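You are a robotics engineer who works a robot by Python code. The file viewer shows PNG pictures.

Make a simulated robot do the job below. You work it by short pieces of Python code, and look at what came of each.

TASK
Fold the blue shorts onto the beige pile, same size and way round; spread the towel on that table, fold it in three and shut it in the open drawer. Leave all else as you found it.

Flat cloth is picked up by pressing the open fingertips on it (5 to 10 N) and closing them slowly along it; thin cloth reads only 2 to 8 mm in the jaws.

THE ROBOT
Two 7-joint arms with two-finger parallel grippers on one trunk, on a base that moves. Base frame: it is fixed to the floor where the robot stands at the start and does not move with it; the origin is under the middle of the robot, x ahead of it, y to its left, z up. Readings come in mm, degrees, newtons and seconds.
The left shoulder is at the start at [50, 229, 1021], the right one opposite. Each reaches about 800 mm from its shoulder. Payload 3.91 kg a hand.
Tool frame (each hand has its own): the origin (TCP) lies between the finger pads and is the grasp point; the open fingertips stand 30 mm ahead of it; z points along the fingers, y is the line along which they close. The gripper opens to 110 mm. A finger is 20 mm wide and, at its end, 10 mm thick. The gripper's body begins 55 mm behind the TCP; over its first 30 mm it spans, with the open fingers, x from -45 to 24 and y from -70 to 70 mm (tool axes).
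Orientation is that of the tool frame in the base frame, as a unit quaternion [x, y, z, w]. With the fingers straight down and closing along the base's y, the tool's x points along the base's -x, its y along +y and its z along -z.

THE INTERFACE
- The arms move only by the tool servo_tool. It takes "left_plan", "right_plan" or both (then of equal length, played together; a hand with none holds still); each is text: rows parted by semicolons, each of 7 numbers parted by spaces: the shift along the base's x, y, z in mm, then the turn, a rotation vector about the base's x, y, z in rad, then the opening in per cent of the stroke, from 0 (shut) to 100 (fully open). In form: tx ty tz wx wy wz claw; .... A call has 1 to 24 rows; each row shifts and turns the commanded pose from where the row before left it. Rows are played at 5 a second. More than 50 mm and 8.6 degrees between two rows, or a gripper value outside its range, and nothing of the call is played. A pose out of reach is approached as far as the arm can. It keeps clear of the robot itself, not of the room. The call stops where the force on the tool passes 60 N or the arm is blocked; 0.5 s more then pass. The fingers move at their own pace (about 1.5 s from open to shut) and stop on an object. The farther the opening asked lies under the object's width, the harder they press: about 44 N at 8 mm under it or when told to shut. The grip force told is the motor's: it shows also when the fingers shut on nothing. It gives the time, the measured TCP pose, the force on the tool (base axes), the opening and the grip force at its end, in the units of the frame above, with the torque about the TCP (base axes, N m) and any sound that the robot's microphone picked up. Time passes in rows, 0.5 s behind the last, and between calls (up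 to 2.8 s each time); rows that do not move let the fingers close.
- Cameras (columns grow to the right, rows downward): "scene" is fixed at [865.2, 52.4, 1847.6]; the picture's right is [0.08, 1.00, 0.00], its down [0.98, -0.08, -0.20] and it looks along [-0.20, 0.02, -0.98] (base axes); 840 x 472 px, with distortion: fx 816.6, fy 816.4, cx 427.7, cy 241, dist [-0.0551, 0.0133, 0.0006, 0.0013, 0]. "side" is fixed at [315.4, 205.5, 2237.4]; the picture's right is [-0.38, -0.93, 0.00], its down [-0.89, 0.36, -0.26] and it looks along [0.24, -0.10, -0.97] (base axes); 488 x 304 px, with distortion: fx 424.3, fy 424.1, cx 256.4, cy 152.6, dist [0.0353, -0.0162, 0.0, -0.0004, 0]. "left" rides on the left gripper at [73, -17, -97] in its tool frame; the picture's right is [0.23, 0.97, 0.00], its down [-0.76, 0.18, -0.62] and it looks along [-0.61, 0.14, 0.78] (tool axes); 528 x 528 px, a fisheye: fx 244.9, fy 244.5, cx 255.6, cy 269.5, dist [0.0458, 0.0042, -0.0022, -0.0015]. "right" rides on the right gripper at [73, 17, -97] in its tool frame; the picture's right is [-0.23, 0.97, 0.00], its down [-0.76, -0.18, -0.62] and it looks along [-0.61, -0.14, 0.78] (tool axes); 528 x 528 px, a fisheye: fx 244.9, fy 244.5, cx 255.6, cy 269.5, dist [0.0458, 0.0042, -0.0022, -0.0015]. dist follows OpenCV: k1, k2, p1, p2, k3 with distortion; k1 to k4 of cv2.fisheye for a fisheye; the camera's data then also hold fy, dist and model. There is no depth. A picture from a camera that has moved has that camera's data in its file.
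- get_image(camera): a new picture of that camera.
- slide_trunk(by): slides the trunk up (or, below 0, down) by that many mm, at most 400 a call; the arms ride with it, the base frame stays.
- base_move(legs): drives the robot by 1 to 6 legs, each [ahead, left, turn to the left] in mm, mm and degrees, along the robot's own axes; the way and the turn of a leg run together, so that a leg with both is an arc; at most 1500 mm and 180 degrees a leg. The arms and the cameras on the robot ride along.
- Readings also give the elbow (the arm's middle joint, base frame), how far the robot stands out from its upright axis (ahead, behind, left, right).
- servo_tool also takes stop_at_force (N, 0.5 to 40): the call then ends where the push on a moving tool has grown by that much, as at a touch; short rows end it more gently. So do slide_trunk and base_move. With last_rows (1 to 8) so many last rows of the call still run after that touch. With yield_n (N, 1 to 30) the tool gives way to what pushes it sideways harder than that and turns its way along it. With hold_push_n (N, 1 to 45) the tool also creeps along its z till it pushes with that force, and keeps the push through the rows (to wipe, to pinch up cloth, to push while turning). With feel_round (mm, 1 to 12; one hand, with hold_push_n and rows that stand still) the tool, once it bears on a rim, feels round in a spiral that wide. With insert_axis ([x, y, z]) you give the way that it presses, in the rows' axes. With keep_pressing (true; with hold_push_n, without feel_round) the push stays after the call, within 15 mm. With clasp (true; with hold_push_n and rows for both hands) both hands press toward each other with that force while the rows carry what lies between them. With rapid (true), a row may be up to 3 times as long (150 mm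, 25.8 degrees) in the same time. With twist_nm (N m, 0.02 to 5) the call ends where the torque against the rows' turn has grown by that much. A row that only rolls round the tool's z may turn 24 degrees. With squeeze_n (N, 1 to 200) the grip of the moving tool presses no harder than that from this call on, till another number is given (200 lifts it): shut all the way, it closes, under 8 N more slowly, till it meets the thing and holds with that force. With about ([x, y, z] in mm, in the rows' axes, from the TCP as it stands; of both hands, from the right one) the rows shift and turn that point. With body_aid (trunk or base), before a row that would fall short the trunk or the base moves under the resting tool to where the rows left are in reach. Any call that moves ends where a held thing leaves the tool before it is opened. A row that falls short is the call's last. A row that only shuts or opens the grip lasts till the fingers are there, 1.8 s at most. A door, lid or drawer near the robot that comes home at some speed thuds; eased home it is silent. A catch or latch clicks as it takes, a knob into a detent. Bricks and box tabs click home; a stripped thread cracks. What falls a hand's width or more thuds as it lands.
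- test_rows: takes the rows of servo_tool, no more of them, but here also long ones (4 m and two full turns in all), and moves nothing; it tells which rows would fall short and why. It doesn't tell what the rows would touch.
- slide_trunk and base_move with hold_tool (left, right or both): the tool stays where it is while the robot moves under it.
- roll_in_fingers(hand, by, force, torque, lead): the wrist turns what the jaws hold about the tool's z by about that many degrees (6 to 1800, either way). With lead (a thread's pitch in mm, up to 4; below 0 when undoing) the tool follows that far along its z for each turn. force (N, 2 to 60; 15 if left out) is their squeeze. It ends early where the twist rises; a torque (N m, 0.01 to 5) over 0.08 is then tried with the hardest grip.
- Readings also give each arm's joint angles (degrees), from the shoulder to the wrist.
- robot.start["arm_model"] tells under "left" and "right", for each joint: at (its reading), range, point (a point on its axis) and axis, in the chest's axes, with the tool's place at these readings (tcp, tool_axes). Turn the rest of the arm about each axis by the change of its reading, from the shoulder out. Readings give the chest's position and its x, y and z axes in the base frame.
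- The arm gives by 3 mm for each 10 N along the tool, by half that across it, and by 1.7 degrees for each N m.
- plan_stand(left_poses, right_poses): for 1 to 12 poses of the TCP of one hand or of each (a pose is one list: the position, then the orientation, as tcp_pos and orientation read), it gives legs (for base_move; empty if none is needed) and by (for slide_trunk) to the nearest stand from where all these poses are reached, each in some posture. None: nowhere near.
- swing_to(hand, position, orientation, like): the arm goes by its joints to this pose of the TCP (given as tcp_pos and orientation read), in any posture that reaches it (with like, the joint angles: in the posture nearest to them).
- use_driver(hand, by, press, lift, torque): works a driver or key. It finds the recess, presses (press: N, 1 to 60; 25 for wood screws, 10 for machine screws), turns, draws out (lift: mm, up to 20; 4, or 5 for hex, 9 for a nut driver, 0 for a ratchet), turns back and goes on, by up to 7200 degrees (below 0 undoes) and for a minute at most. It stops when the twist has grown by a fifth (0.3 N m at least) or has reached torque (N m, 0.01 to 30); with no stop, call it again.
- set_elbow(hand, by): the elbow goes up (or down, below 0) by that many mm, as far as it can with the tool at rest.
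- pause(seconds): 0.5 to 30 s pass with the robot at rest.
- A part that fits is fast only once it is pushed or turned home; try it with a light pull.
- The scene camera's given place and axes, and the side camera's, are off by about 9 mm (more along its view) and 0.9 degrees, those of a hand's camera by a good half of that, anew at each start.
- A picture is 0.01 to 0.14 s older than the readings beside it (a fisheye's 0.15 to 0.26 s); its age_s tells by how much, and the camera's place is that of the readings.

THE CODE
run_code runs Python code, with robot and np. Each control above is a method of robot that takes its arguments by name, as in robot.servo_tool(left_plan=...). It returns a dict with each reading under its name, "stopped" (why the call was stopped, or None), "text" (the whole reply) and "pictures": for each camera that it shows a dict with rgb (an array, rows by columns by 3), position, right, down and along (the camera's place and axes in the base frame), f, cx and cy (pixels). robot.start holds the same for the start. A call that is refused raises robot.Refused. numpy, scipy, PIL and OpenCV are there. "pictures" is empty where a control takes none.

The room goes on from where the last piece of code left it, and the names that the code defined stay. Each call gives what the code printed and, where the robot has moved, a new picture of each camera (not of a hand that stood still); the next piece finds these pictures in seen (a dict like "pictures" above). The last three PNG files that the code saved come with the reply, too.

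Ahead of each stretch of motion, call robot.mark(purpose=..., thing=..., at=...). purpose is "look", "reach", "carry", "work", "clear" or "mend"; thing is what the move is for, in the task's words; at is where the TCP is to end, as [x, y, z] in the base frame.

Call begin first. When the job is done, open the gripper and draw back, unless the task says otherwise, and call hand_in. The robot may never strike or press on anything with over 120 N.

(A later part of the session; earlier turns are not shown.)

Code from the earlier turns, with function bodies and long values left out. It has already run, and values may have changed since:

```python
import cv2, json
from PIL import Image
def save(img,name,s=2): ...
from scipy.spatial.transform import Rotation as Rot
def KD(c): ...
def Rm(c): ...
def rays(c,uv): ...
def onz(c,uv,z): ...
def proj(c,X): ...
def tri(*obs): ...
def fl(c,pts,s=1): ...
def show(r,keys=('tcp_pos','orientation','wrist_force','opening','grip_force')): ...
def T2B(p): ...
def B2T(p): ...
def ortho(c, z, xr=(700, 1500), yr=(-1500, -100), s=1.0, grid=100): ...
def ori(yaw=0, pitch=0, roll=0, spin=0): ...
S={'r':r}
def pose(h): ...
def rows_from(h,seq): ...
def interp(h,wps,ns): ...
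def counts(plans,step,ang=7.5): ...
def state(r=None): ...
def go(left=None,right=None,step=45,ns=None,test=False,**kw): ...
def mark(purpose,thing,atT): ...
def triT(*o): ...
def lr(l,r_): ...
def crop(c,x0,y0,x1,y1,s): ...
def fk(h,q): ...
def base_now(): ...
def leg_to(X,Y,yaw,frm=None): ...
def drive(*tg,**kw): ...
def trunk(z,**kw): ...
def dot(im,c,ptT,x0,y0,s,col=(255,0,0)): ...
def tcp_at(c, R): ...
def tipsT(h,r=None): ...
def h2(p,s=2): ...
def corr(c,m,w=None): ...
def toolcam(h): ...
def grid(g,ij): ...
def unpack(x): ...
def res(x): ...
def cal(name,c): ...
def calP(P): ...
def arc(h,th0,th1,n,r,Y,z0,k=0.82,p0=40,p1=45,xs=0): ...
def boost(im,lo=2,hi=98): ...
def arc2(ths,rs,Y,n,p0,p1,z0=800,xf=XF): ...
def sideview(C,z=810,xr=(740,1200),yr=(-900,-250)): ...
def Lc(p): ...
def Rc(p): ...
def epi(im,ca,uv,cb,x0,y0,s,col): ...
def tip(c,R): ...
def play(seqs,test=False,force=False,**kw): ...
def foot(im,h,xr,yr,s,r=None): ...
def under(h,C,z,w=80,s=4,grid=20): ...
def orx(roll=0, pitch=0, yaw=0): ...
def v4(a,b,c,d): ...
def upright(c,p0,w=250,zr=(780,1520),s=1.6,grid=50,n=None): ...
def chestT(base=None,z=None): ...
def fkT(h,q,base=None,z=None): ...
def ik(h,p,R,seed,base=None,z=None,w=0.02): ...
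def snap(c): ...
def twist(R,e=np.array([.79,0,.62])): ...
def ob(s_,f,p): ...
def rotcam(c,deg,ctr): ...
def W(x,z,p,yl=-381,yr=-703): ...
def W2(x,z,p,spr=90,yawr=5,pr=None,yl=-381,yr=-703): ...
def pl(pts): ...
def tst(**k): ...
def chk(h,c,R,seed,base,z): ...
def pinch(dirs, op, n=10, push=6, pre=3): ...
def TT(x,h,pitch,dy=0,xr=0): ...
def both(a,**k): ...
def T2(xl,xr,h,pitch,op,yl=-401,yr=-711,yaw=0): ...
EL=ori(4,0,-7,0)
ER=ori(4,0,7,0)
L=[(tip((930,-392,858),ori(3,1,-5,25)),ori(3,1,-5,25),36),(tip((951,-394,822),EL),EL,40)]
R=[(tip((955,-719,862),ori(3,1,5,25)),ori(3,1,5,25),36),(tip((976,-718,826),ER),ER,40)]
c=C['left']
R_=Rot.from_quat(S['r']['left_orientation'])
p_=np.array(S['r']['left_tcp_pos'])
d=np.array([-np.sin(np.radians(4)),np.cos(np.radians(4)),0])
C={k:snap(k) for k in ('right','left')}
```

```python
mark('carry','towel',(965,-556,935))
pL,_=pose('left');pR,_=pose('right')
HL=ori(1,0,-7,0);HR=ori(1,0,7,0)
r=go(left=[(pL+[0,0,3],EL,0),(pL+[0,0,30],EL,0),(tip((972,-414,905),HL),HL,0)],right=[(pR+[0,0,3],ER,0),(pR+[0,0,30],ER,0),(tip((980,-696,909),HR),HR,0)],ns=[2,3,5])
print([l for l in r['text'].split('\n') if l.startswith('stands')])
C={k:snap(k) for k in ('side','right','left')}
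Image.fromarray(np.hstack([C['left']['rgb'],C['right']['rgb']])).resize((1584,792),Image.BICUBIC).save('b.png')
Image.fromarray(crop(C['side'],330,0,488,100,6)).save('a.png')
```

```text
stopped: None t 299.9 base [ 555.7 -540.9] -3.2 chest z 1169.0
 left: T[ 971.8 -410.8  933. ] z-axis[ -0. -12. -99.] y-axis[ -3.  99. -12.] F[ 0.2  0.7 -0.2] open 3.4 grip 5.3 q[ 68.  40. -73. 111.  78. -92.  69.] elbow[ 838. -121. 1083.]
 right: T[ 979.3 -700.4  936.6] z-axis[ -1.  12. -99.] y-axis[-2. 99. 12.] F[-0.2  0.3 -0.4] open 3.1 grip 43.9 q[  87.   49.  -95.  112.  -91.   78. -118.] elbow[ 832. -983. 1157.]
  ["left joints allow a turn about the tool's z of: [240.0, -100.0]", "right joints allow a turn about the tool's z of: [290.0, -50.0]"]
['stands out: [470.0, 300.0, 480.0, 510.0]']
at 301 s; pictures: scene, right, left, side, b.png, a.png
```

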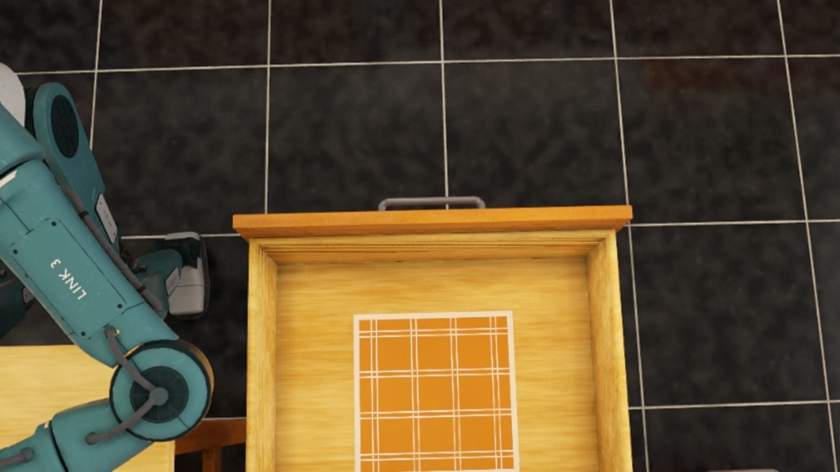

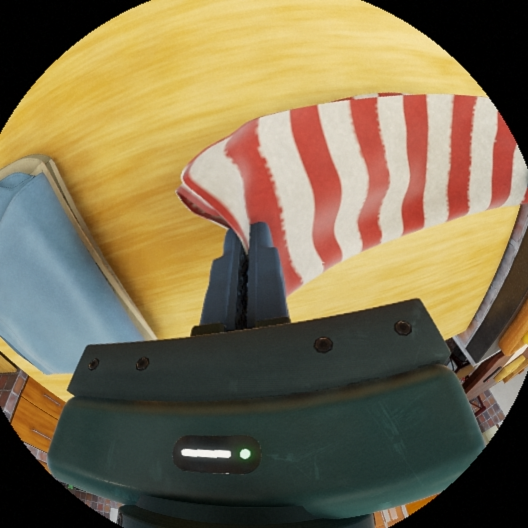

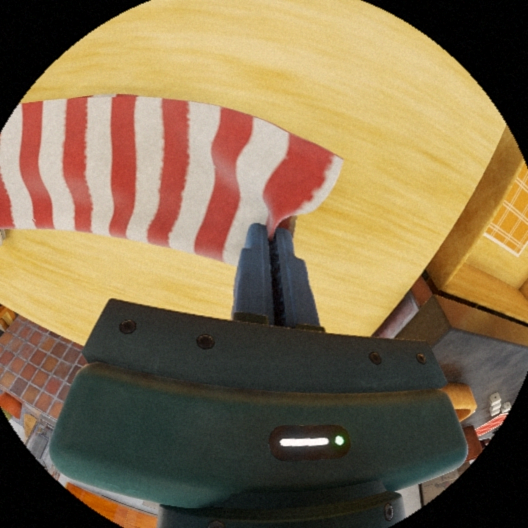

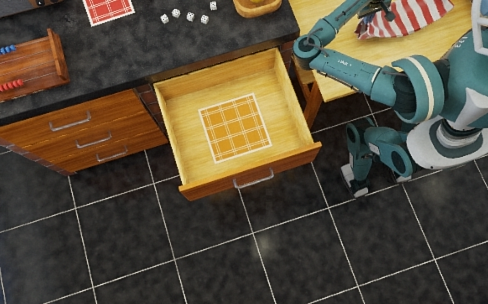

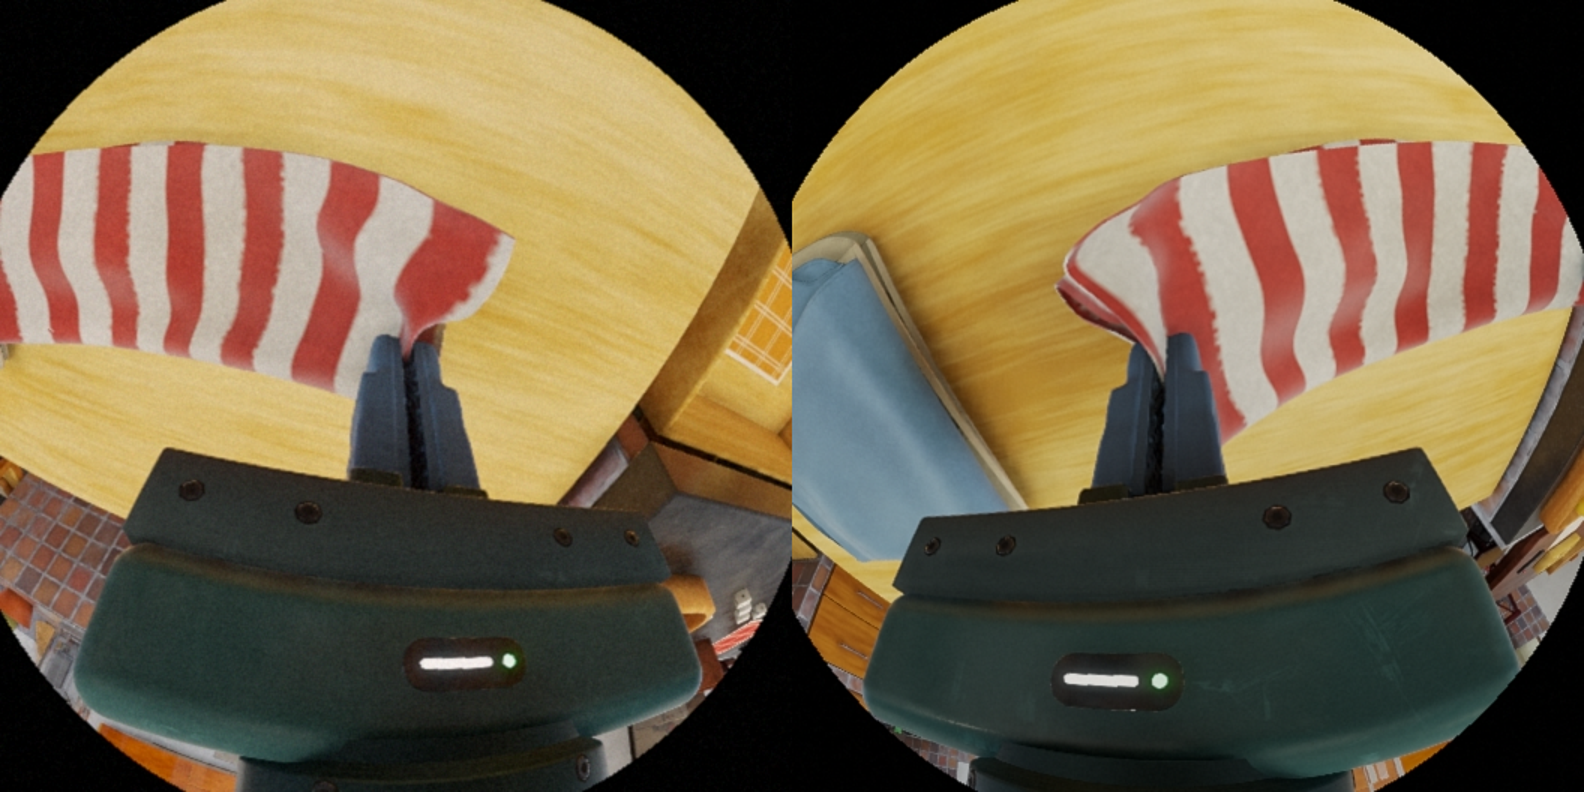

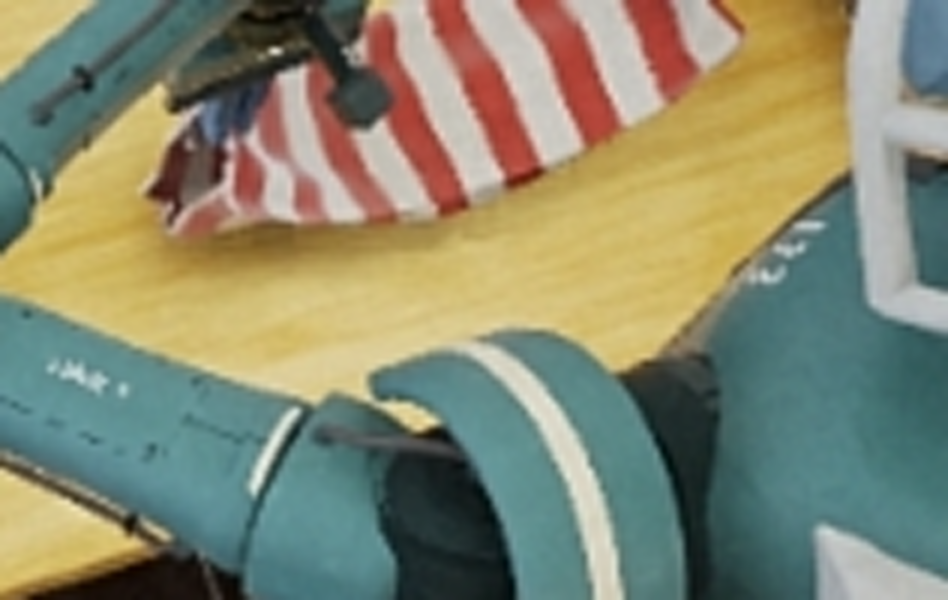

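```python
ims=[snap('side')['rgb'].astype(float) for i in range(4)]
m=np.mean(ims,0)
a=cv2.resize(m[0:55,345:415].astype(np.uint8),None,fx=14,fy=14,interpolation=cv2.INTER_LANCZOS4)
a=(255*(a/255.)**0.6).astype(np.uint8)
Image.fromarray(a).save('a.png')
b=crop(C['left'],200,120,360,280,6);Image.fromarray((255*(b/255.)**0.7).astype(np.uint8)).save('b.png')
b=crop(C['right'],160,110,320,270,6);Image.fromarray((255*(b/255.)**0.7).astype(np.uint8)).save('c.png')
print(proj(C['side'],T2B(tipsT('left')[[0,2]])))
for uv in [(359,38.5),(355,32)]:
    print(uv,[B2T(onz(C['side'],uv,z)).round() for z in (820,850,880)])
print(triT((C['side'],(359,38.5)),(C['left'],(343,159))))
```

```text
[[368.8  22.8]
 [366.5  18.1]]
(359, 38.5) [array([[ 954., -398.,  820.]]), array([[ 940., -385.,  850.]]), array([[ 926., -372.,  880.]])]
(355, 32) [array([[ 983., -394.,  820.]]), array([[ 969., -381.,  850.]]), array([[ 955., -367.,  880.]])]
(array([ 922.1, -377.7,  872.1]), [7.9, 7.9])
at 301 s; pictures: a.png, b.png, c.png
```

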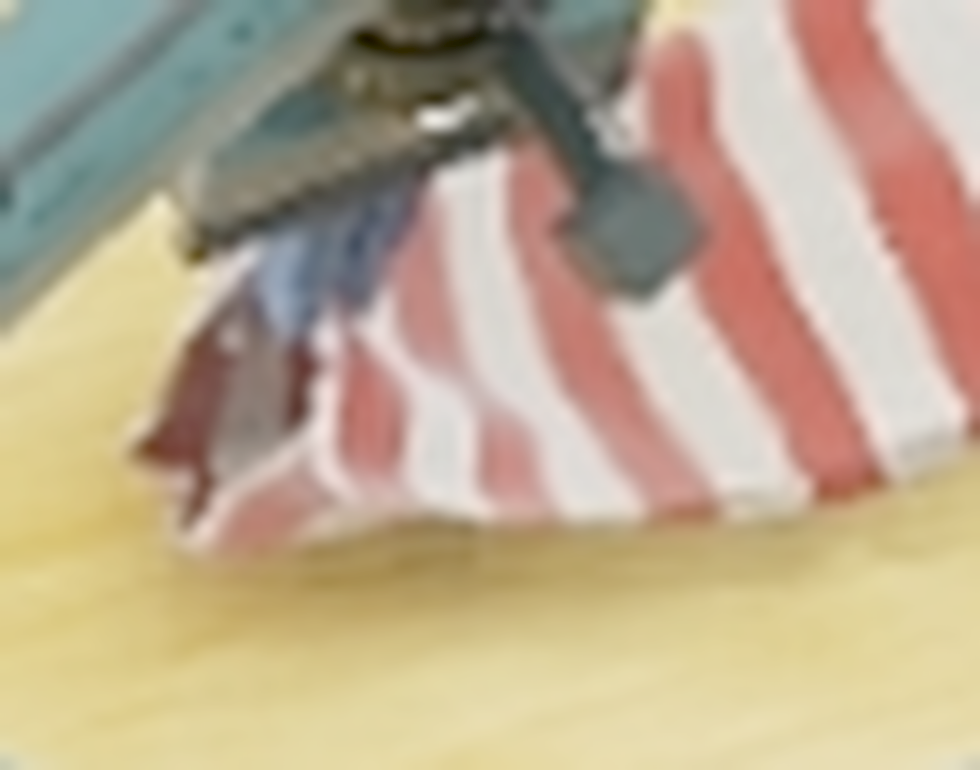

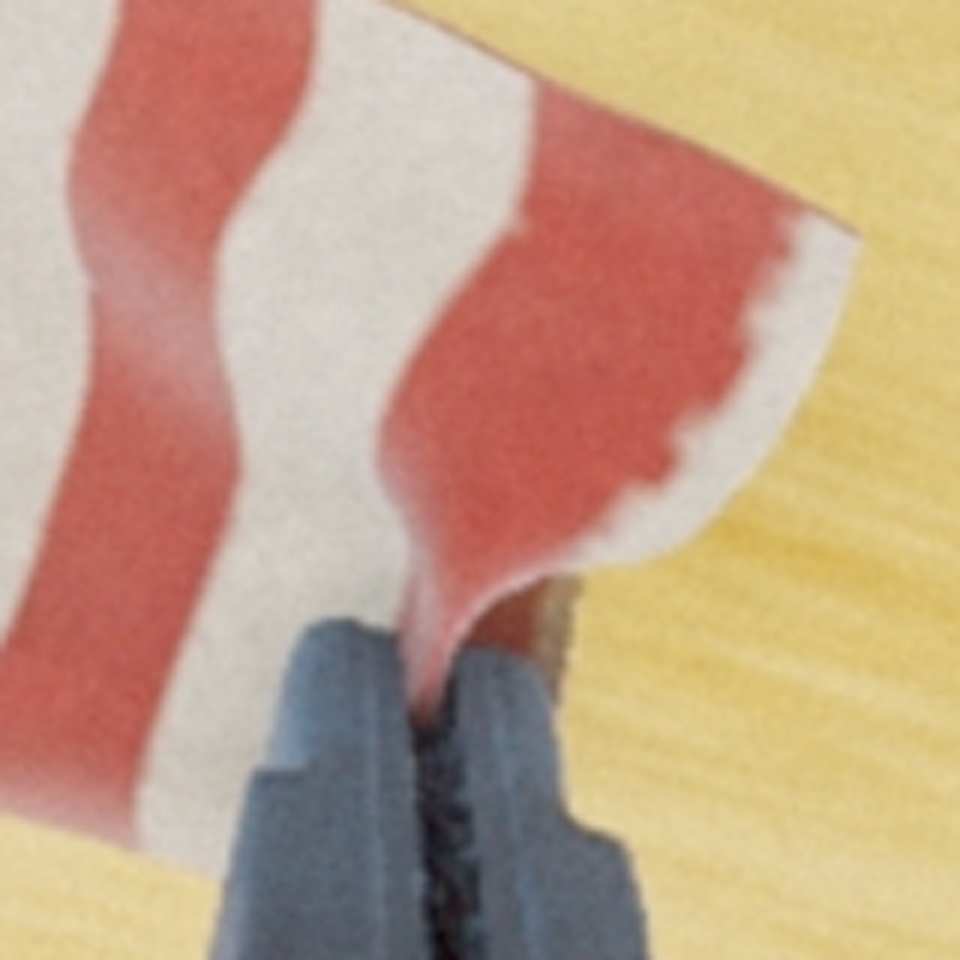

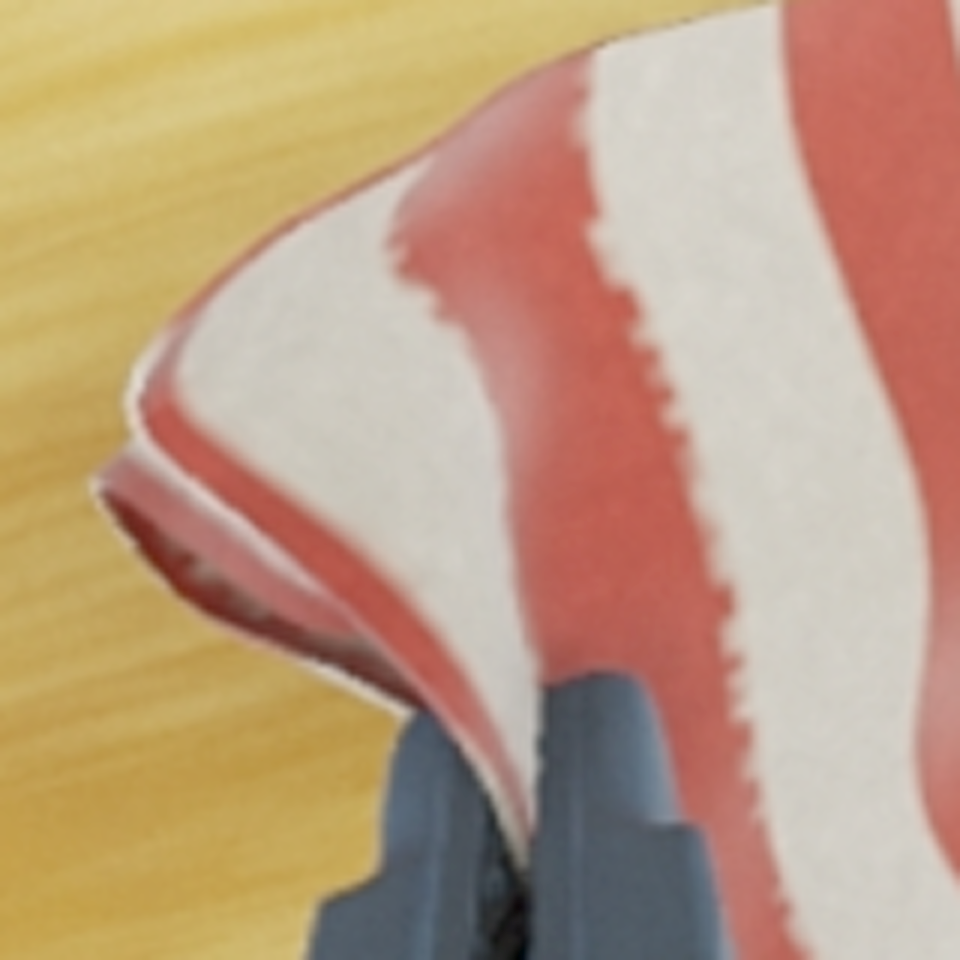

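```python
mark('carry','towel',(790,130,935))
r=drive((385,-390,0),(365,146,0))
C={k:snap(k) for k in ('scene','side','right','left')}
Image.fromarray(np.hstack([C['left']['rgb'],C['right']['rgb']])).resize((1584,792),Image.BICUBIC).save('b.png')
Image.fromarray(crop(C['side'],120,20,400,260,4)).save('a.png')
```

```text
[[-169.7, 151.9, -0.7], [-20.0, 536.0, 0.0]]
stopped: None t 307.2 base [361.1 152.1] -4.0 chest z 1169.3
 left: T[783.  275.5 932.2] z-axis[ -0. -12. -99.] y-axis[ -1.  99. -12.] F[ 0.4  0.6 -0.2] open 3.4 grip 5.9 q[ 68.  40. -73. 111.  78. -92.  69.] elbow[ 652.  567. 1083.]
 right: T[786.9 -14.5 936. ] z-axis[ -0.  12. -99.] y-axis[-1. 99. 12.] F[-0.1  0.5 -0.1] open 3.1 grip 43.8 q[  87.   48.  -95.  112.  -91.   78. -118.] elbow[ 635. -295. 1157.]
at 307 s; pictures: scene, right, left, side, b.png, a.png
```

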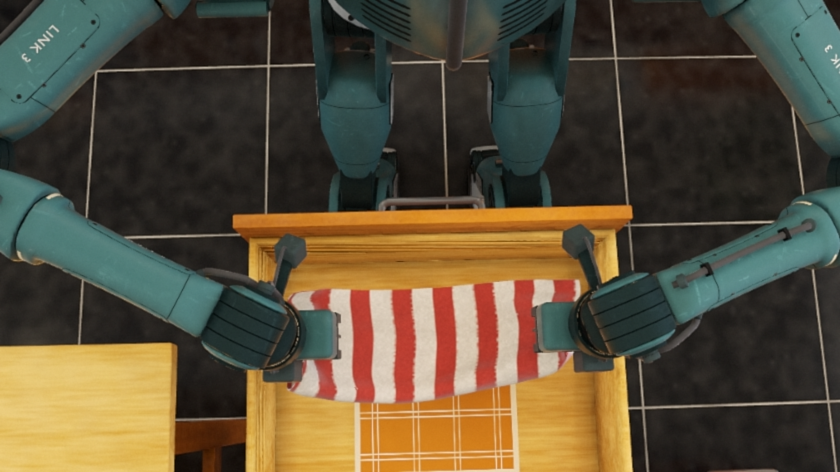

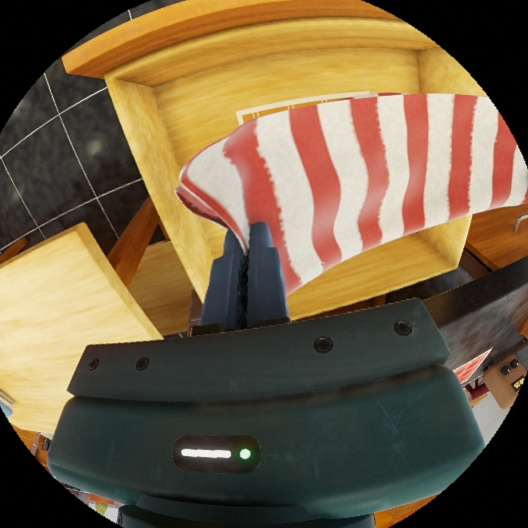

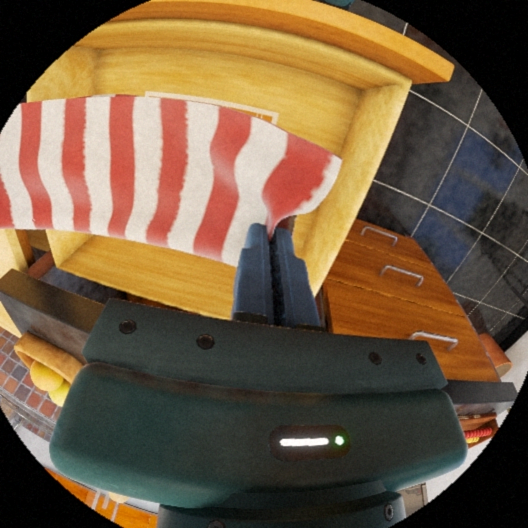

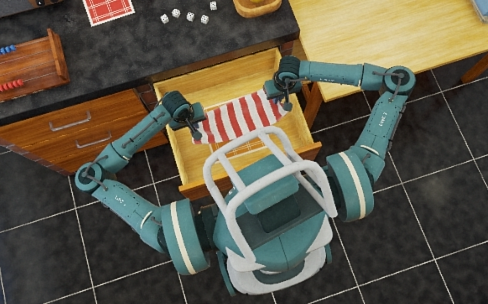

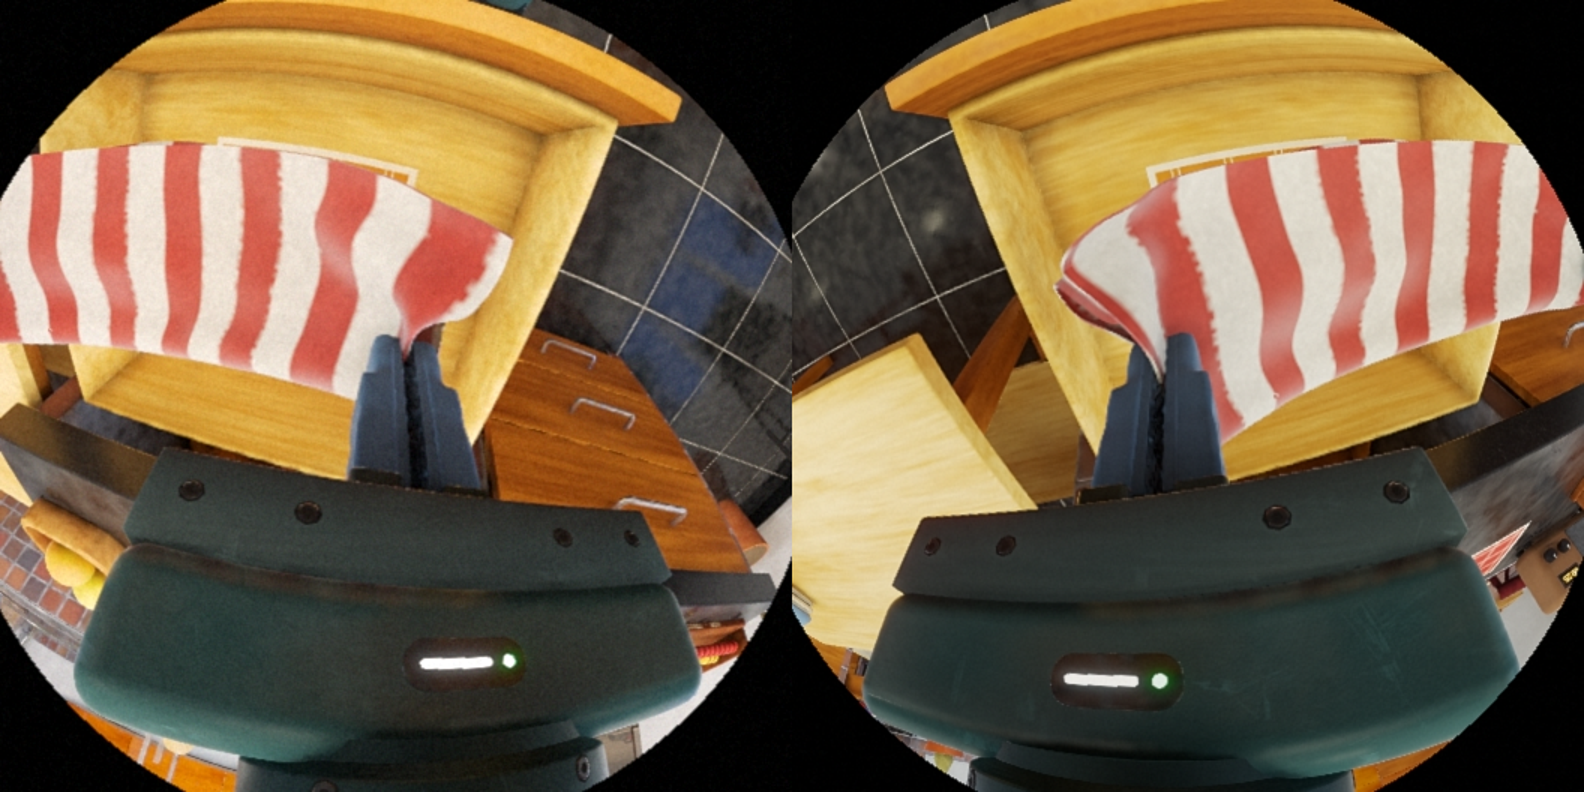

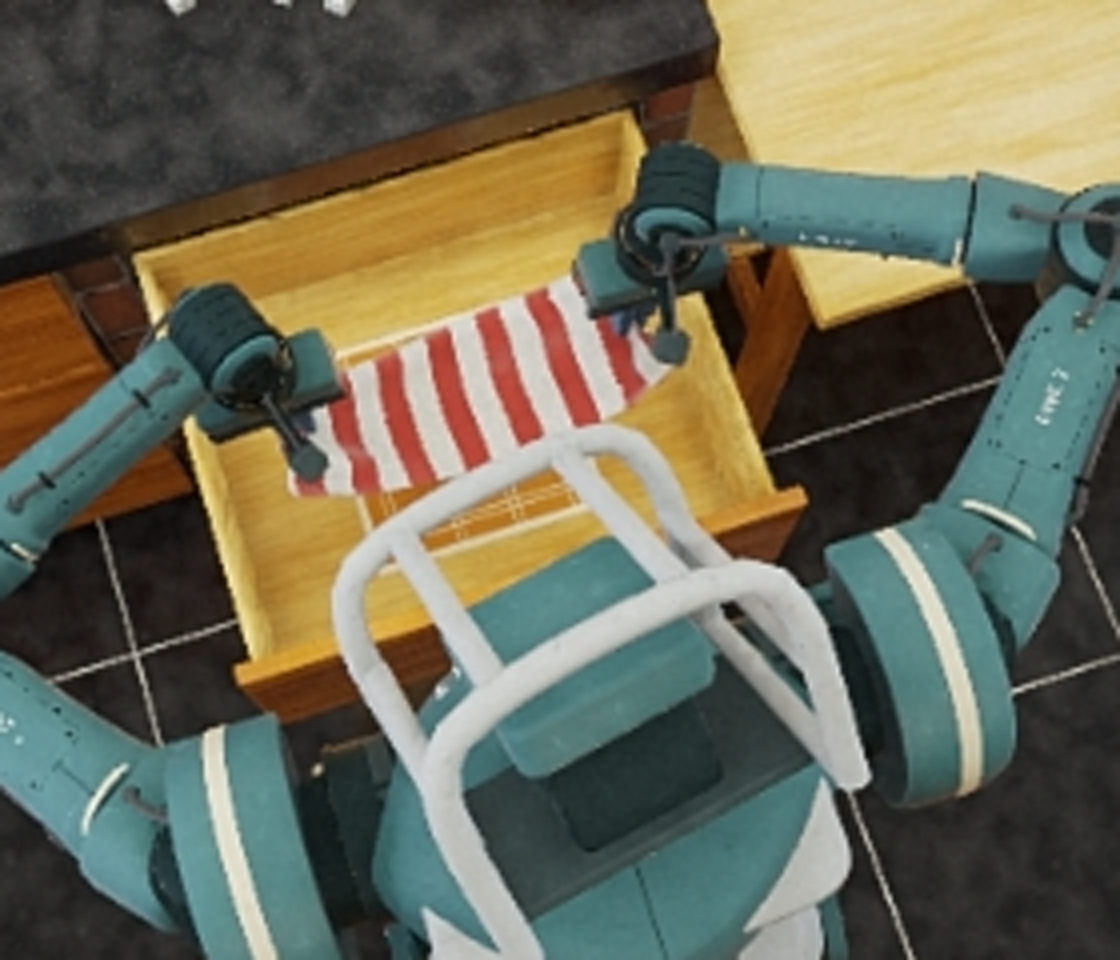

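```python
print('mat NL',triT((C['left'],(278,114)),(C['right'],(369,91.5))))
print('mat NR',triT((C['left'],(146,91.5)),(C['right'],(236,109.5))))
print('floor NL',triT((C['left'],(364.7,91.3)),(C['right'],(416.7,50))))
print('floor NR',triT((C['left'],(95,50)),(C['right'],(153,86.7))))
xr=(560,1100);yr=(-200,460)
Image.fromarray(np.hstack([foot(ortho(C['left'],765,xr=xr,yr=yr,s=1.2,grid=50),'left',xr,yr,1.2),foot(ortho(C['right'],768,xr=xr,yr=yr,s=1.2,grid=50),'right',xr,yr,1.2)])).save('a.png')
Image.fromarray(np.hstack([ortho(C['left'],603,xr=xr,yr=yr,s=1.2,grid=50),ortho(C['right'],606,xr=xr,yr=yr,s=1.2,grid=50)])).save('b.png')
def D(x,half,z,roll,op=0,yc=130,pitch=0):
    a=ori(0,pitch,-roll,0);b=ori(0,pitch,roll,0)
    return (tip((x,yc+half,z),a),a,op),(tip((x,yc-half,z+4),b),b,op)
for pt in (0,8):
  a=[D(820,125,820,7,pitch=pt),D(835,105,705,7,pitch=pt),D(835,147,615,4,pitch=pt),D(835,170,622,0,20,pitch=pt)]
  print(tst(left=[x[0] for x in a],right=[x[1] for x in a],step=25))
  for h,i in (('left',0),('right',1)):
    q,e=ik(h,a[2][i][0],a[2][i][1],S['r'][h+'_joint angles']);print(h,np.round(q),e,[np.round(x) for x in fkT(h,q)[2]])
```

```text
mat NL (array([719.5, 249. , 607.2]), [0.3, 0.3])
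mat NR (array([718.5,  13.7, 605.2]), [1.3, 1.3])
floor NL (array([638. , 370.1, 604.4]), [0.4, 0.4])
floor NR (array([643.7, -98.6, 621. ]), [0.0, 0.0])
every row is in reach
left [ 50.  20. -86.  61.  63. -61.  45.] 0.0 [array([ 411.,  317., 1169.]), array([ 411.,  381., 1169.]), array([ 478.,  413., 1113.]), array([639., 470., 978.]), array([708., 424., 926.]), array([835., 292., 834.]), array([835., 288., 780.])]
right [  59.   26. -104.   63. -102.   51. -136.] 0.0 [array([ 411.,  -13., 1169.]), array([ 411.,  -77., 1169.]), array([ 483., -117., 1127.]), array([ 656., -194., 1018.]), array([ 721., -153.,  958.]), array([835., -32., 838.]), array([835., -28., 784.])]
every row is in reach
left [ 48.  24. -88.  69.  53. -55.  54.] 0.0 [array([ 411.,  317., 1169.]), array([ 411.,  381., 1169.]), array([ 475.,  419., 1113.]), array([629., 490., 977.]), array([693., 436., 924.]), array([804., 292., 832.]), array([812., 288., 778.])]
right [  59.   29. -106.   72. -116.   46. -123.] 0.0 [array([ 411.,  -13., 1169.]), array([ 411.,  -77., 1169.]), array([ 480., -122., 1128.]), array([ 648., -211., 1021.]), array([ 707., -164.,  958.]), array([804., -32., 836.]), array([812., -28., 782.])]
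at 307 s; pictures: scene, side, a.png, b.png
```

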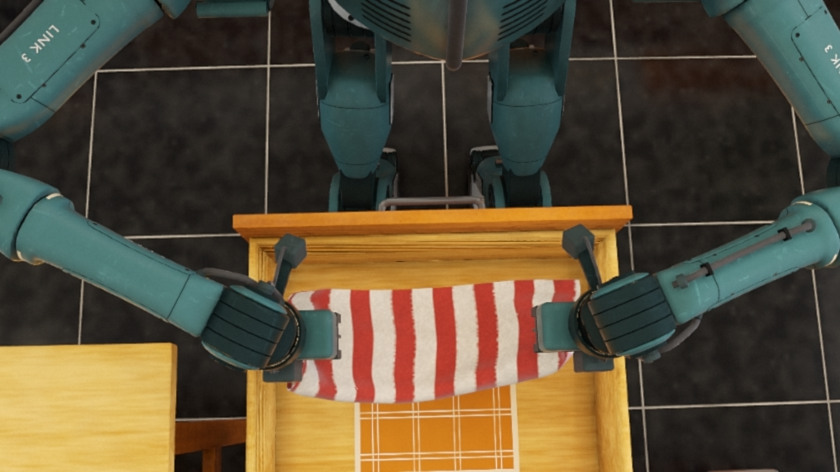

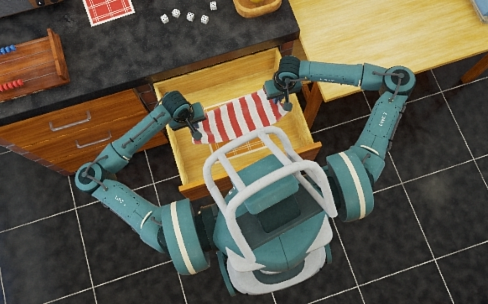

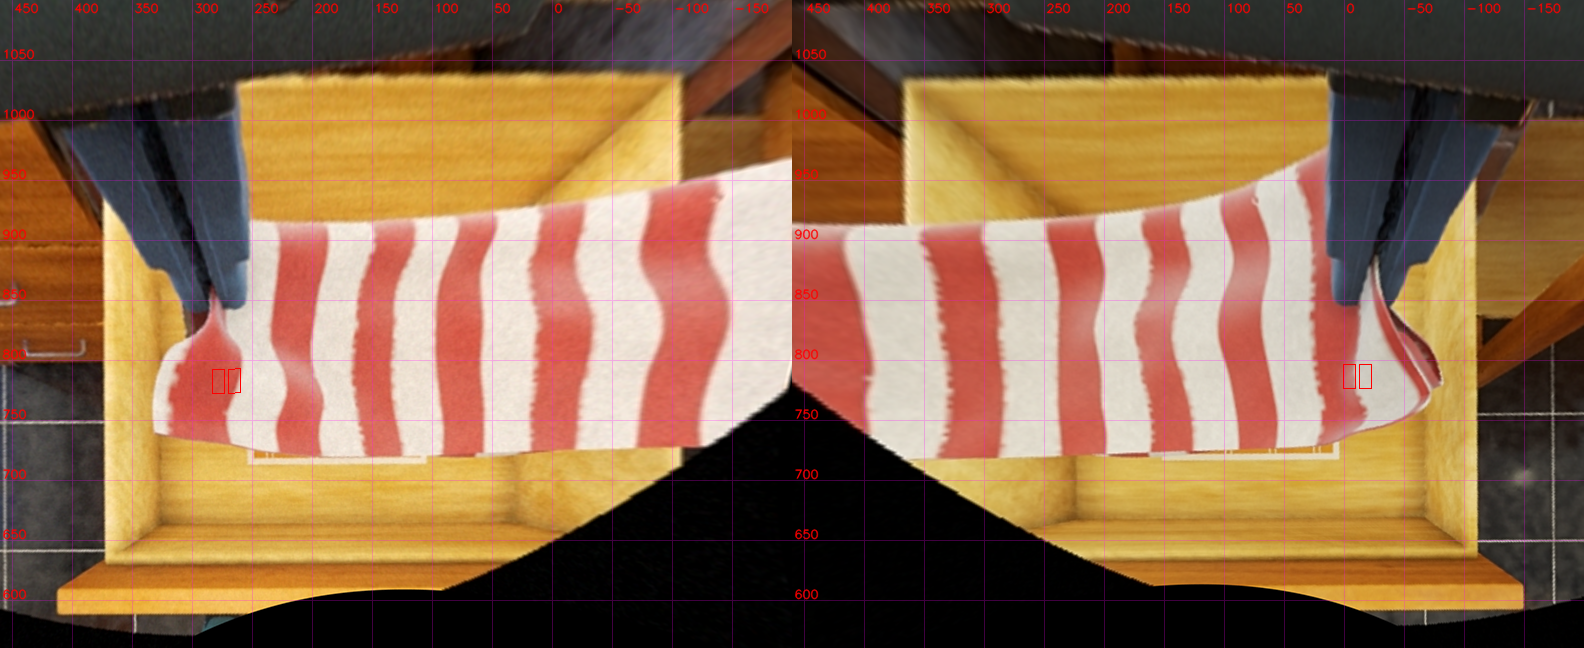

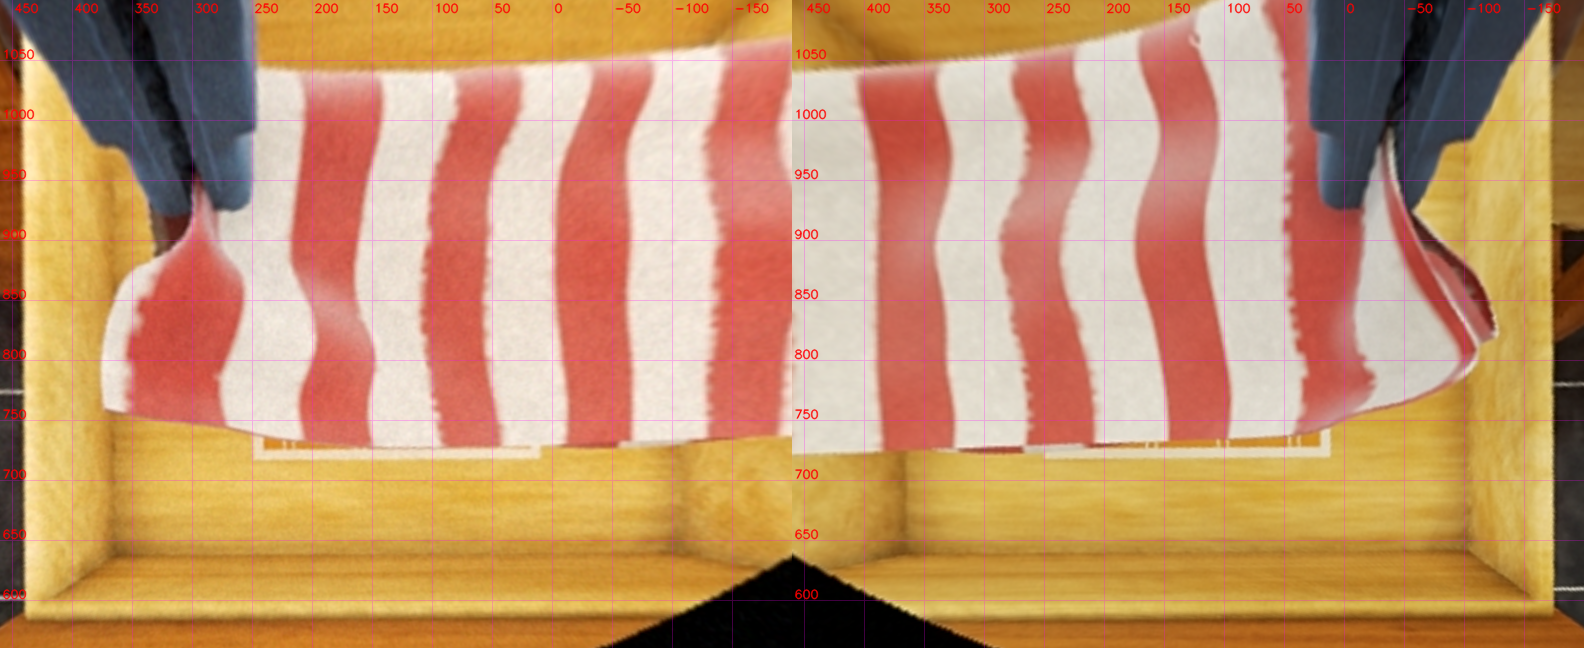

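```python
mark('carry','towel',(835,131,715))
a=[D(820,128,825,7,yc=131),D(835,112,735,7,yc=131),D(835,112,685,7,yc=131)]
r=both(a,step=24)
C={k:snap(k) for k in ('scene','side','right','left')}
Image.fromarray(np.hstack([C['left']['rgb'],C['right']['rgb']])).resize((1584,792),Image.BICUBIC).save('b.png')
Image.fromarray(crop(C['scene'],220,230,650,472,3)).save('a.png')
```

```text
stopped: None t 310.1 base [361.1 151.8] -4.0 chest z 1168.9
 left: T[834.3 246.3 714.6] z-axis[  0. -12. -99.] y-axis[  0.  99. -12.] F[0.2 0.7 0.1] open 3.4 grip 5.2 q[ 53.  24. -83.  75.  63. -69.  52.] elbow[651. 489. 995.]
 right: T[835.1  15.1 719.3] z-axis[  0.  12. -99.] y-axis[-0. 99. 12.] F[-0.7 -0.2 -0.4] open 3.1 grip 43.4 q[  65.   30. -102.   78. -103.   58. -128.] elbow[ 667. -214. 1049.]
  ["left joints allow a turn about the tool's z of: [230.0, -160.0]", "right joints allow a turn about the tool's z of: [310.0, -40.0]"]
at 310 s; pictures: scene, right, left, side, b.png, a.png
```

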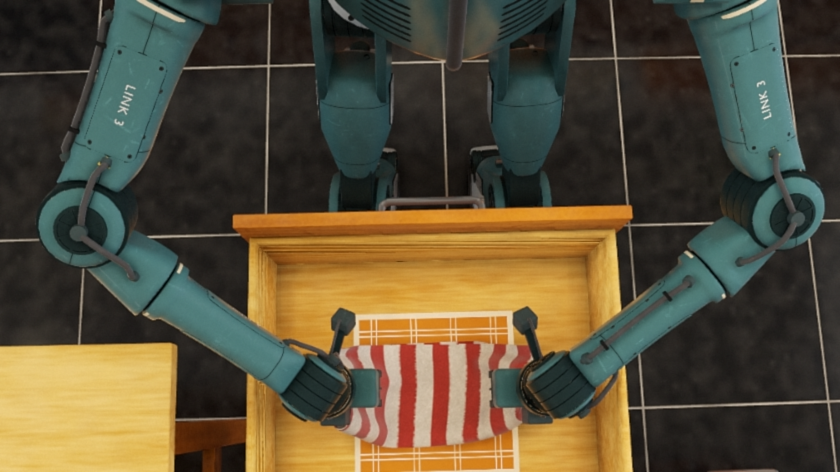

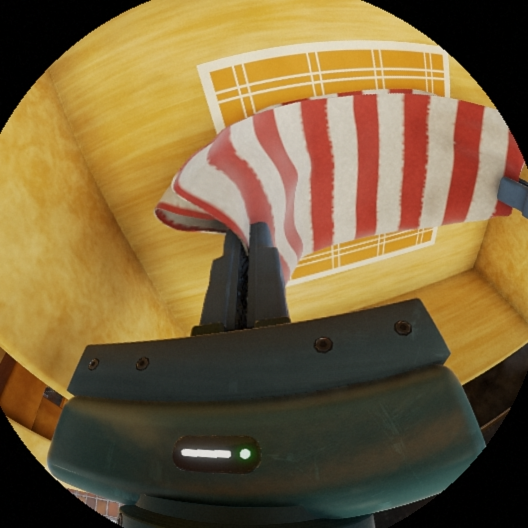

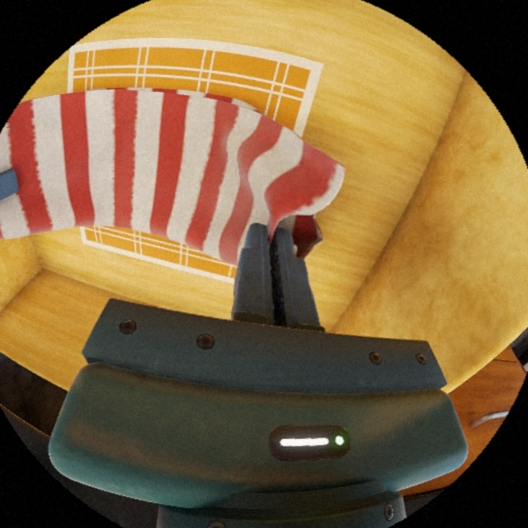

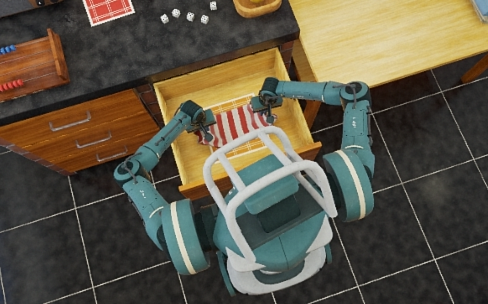

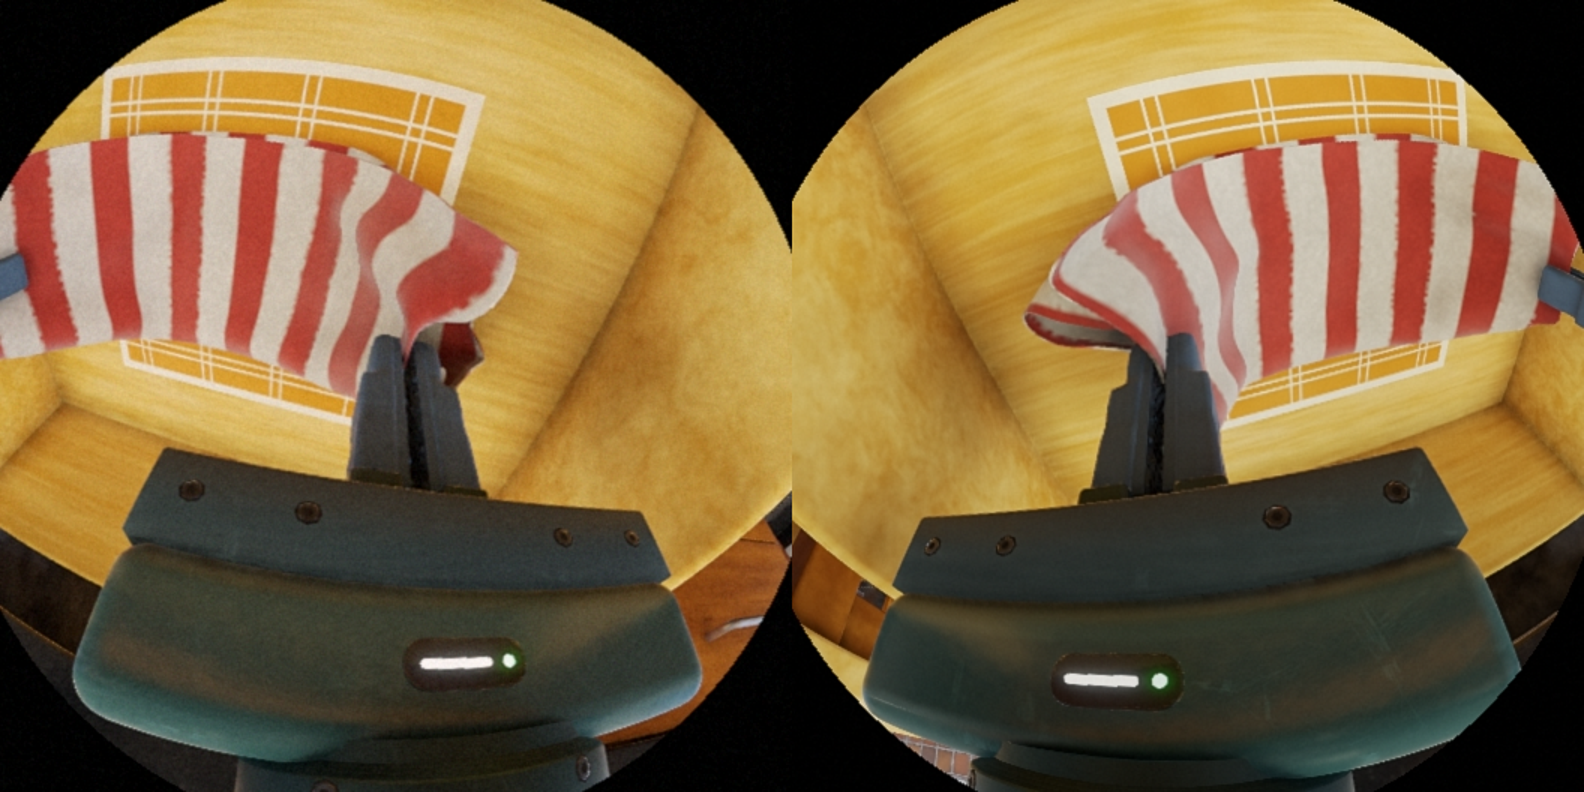

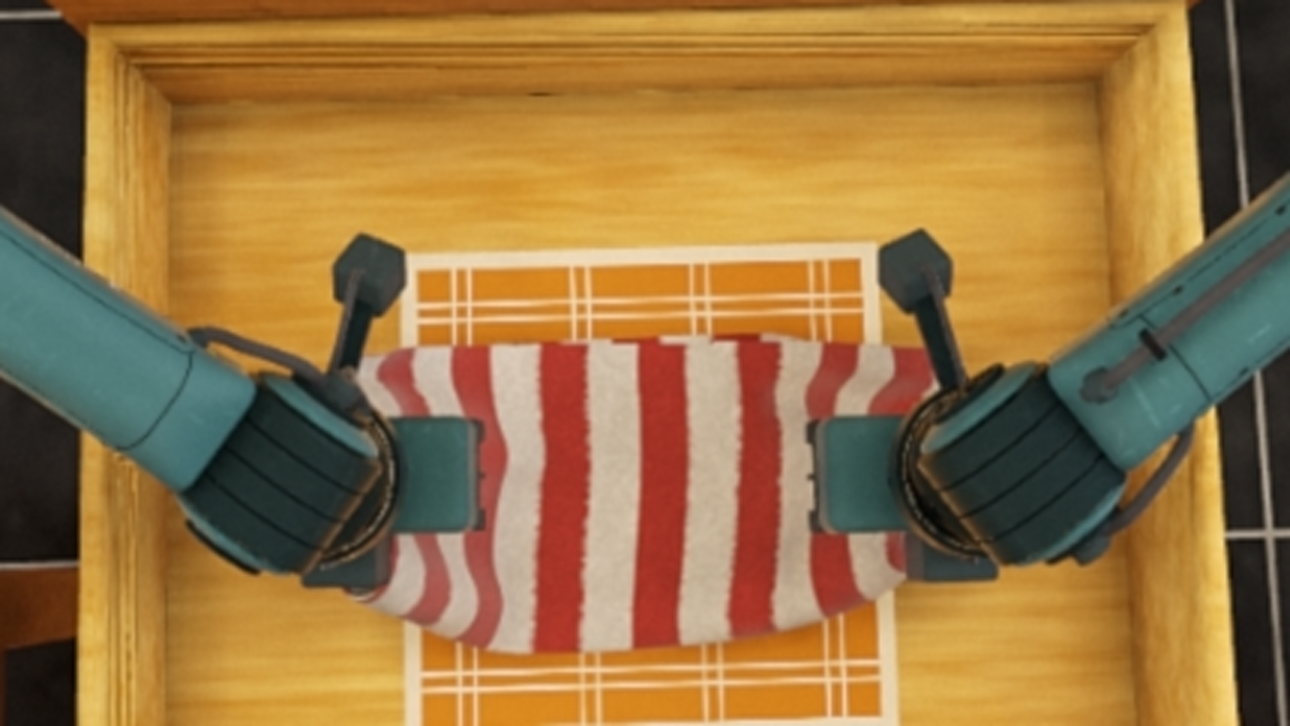

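```python
mark('carry','towel',(835,131,648))
a=[D(835,135,655,6,yc=131),D(835,148,620,3,yc=131)]
r=both(a,step=10)
C={k:snap(k) for k in ('scene','side','right','left')}
Image.fromarray(np.hstack([C['left']['rgb'],C['right']['rgb']])).resize((1584,792),Image.BICUBIC).save('b.png')
Image.fromarray(crop(C['scene'],220,230,650,472,3)).save('a.png')
```

```text
stopped: None t 312.4 base [361.1 151.8] -4.0 chest z 1168.9
 left: T[835.2 281.7 649.7] z-axis[  -0.   -5. -100.] y-axis[  0. 100.  -5.] F[0.3 0.4 0.1] open 3.4 grip 5.8 q[ 49.  22. -84.  64.  61. -63.  46.] elbow[641. 477. 975.]
 right: T[834.7 -18.5 653. ] z-axis[  -1.    5. -100.] y-axis[  0. 100.   5.] F[ 0.   0.  -0.1] open 3.1 grip 44.1 q[  59.   26. -104.   66. -105.   53. -133.] elbow[ 660. -196. 1019.]
  ["left joints allow a turn about the tool's z of: [220.0, -160.0]", "right joints allow a turn about the tool's z of: [330.0, -40.0]"]
at 313 s; pictures: scene, right, left, side, b.png, a.png
```

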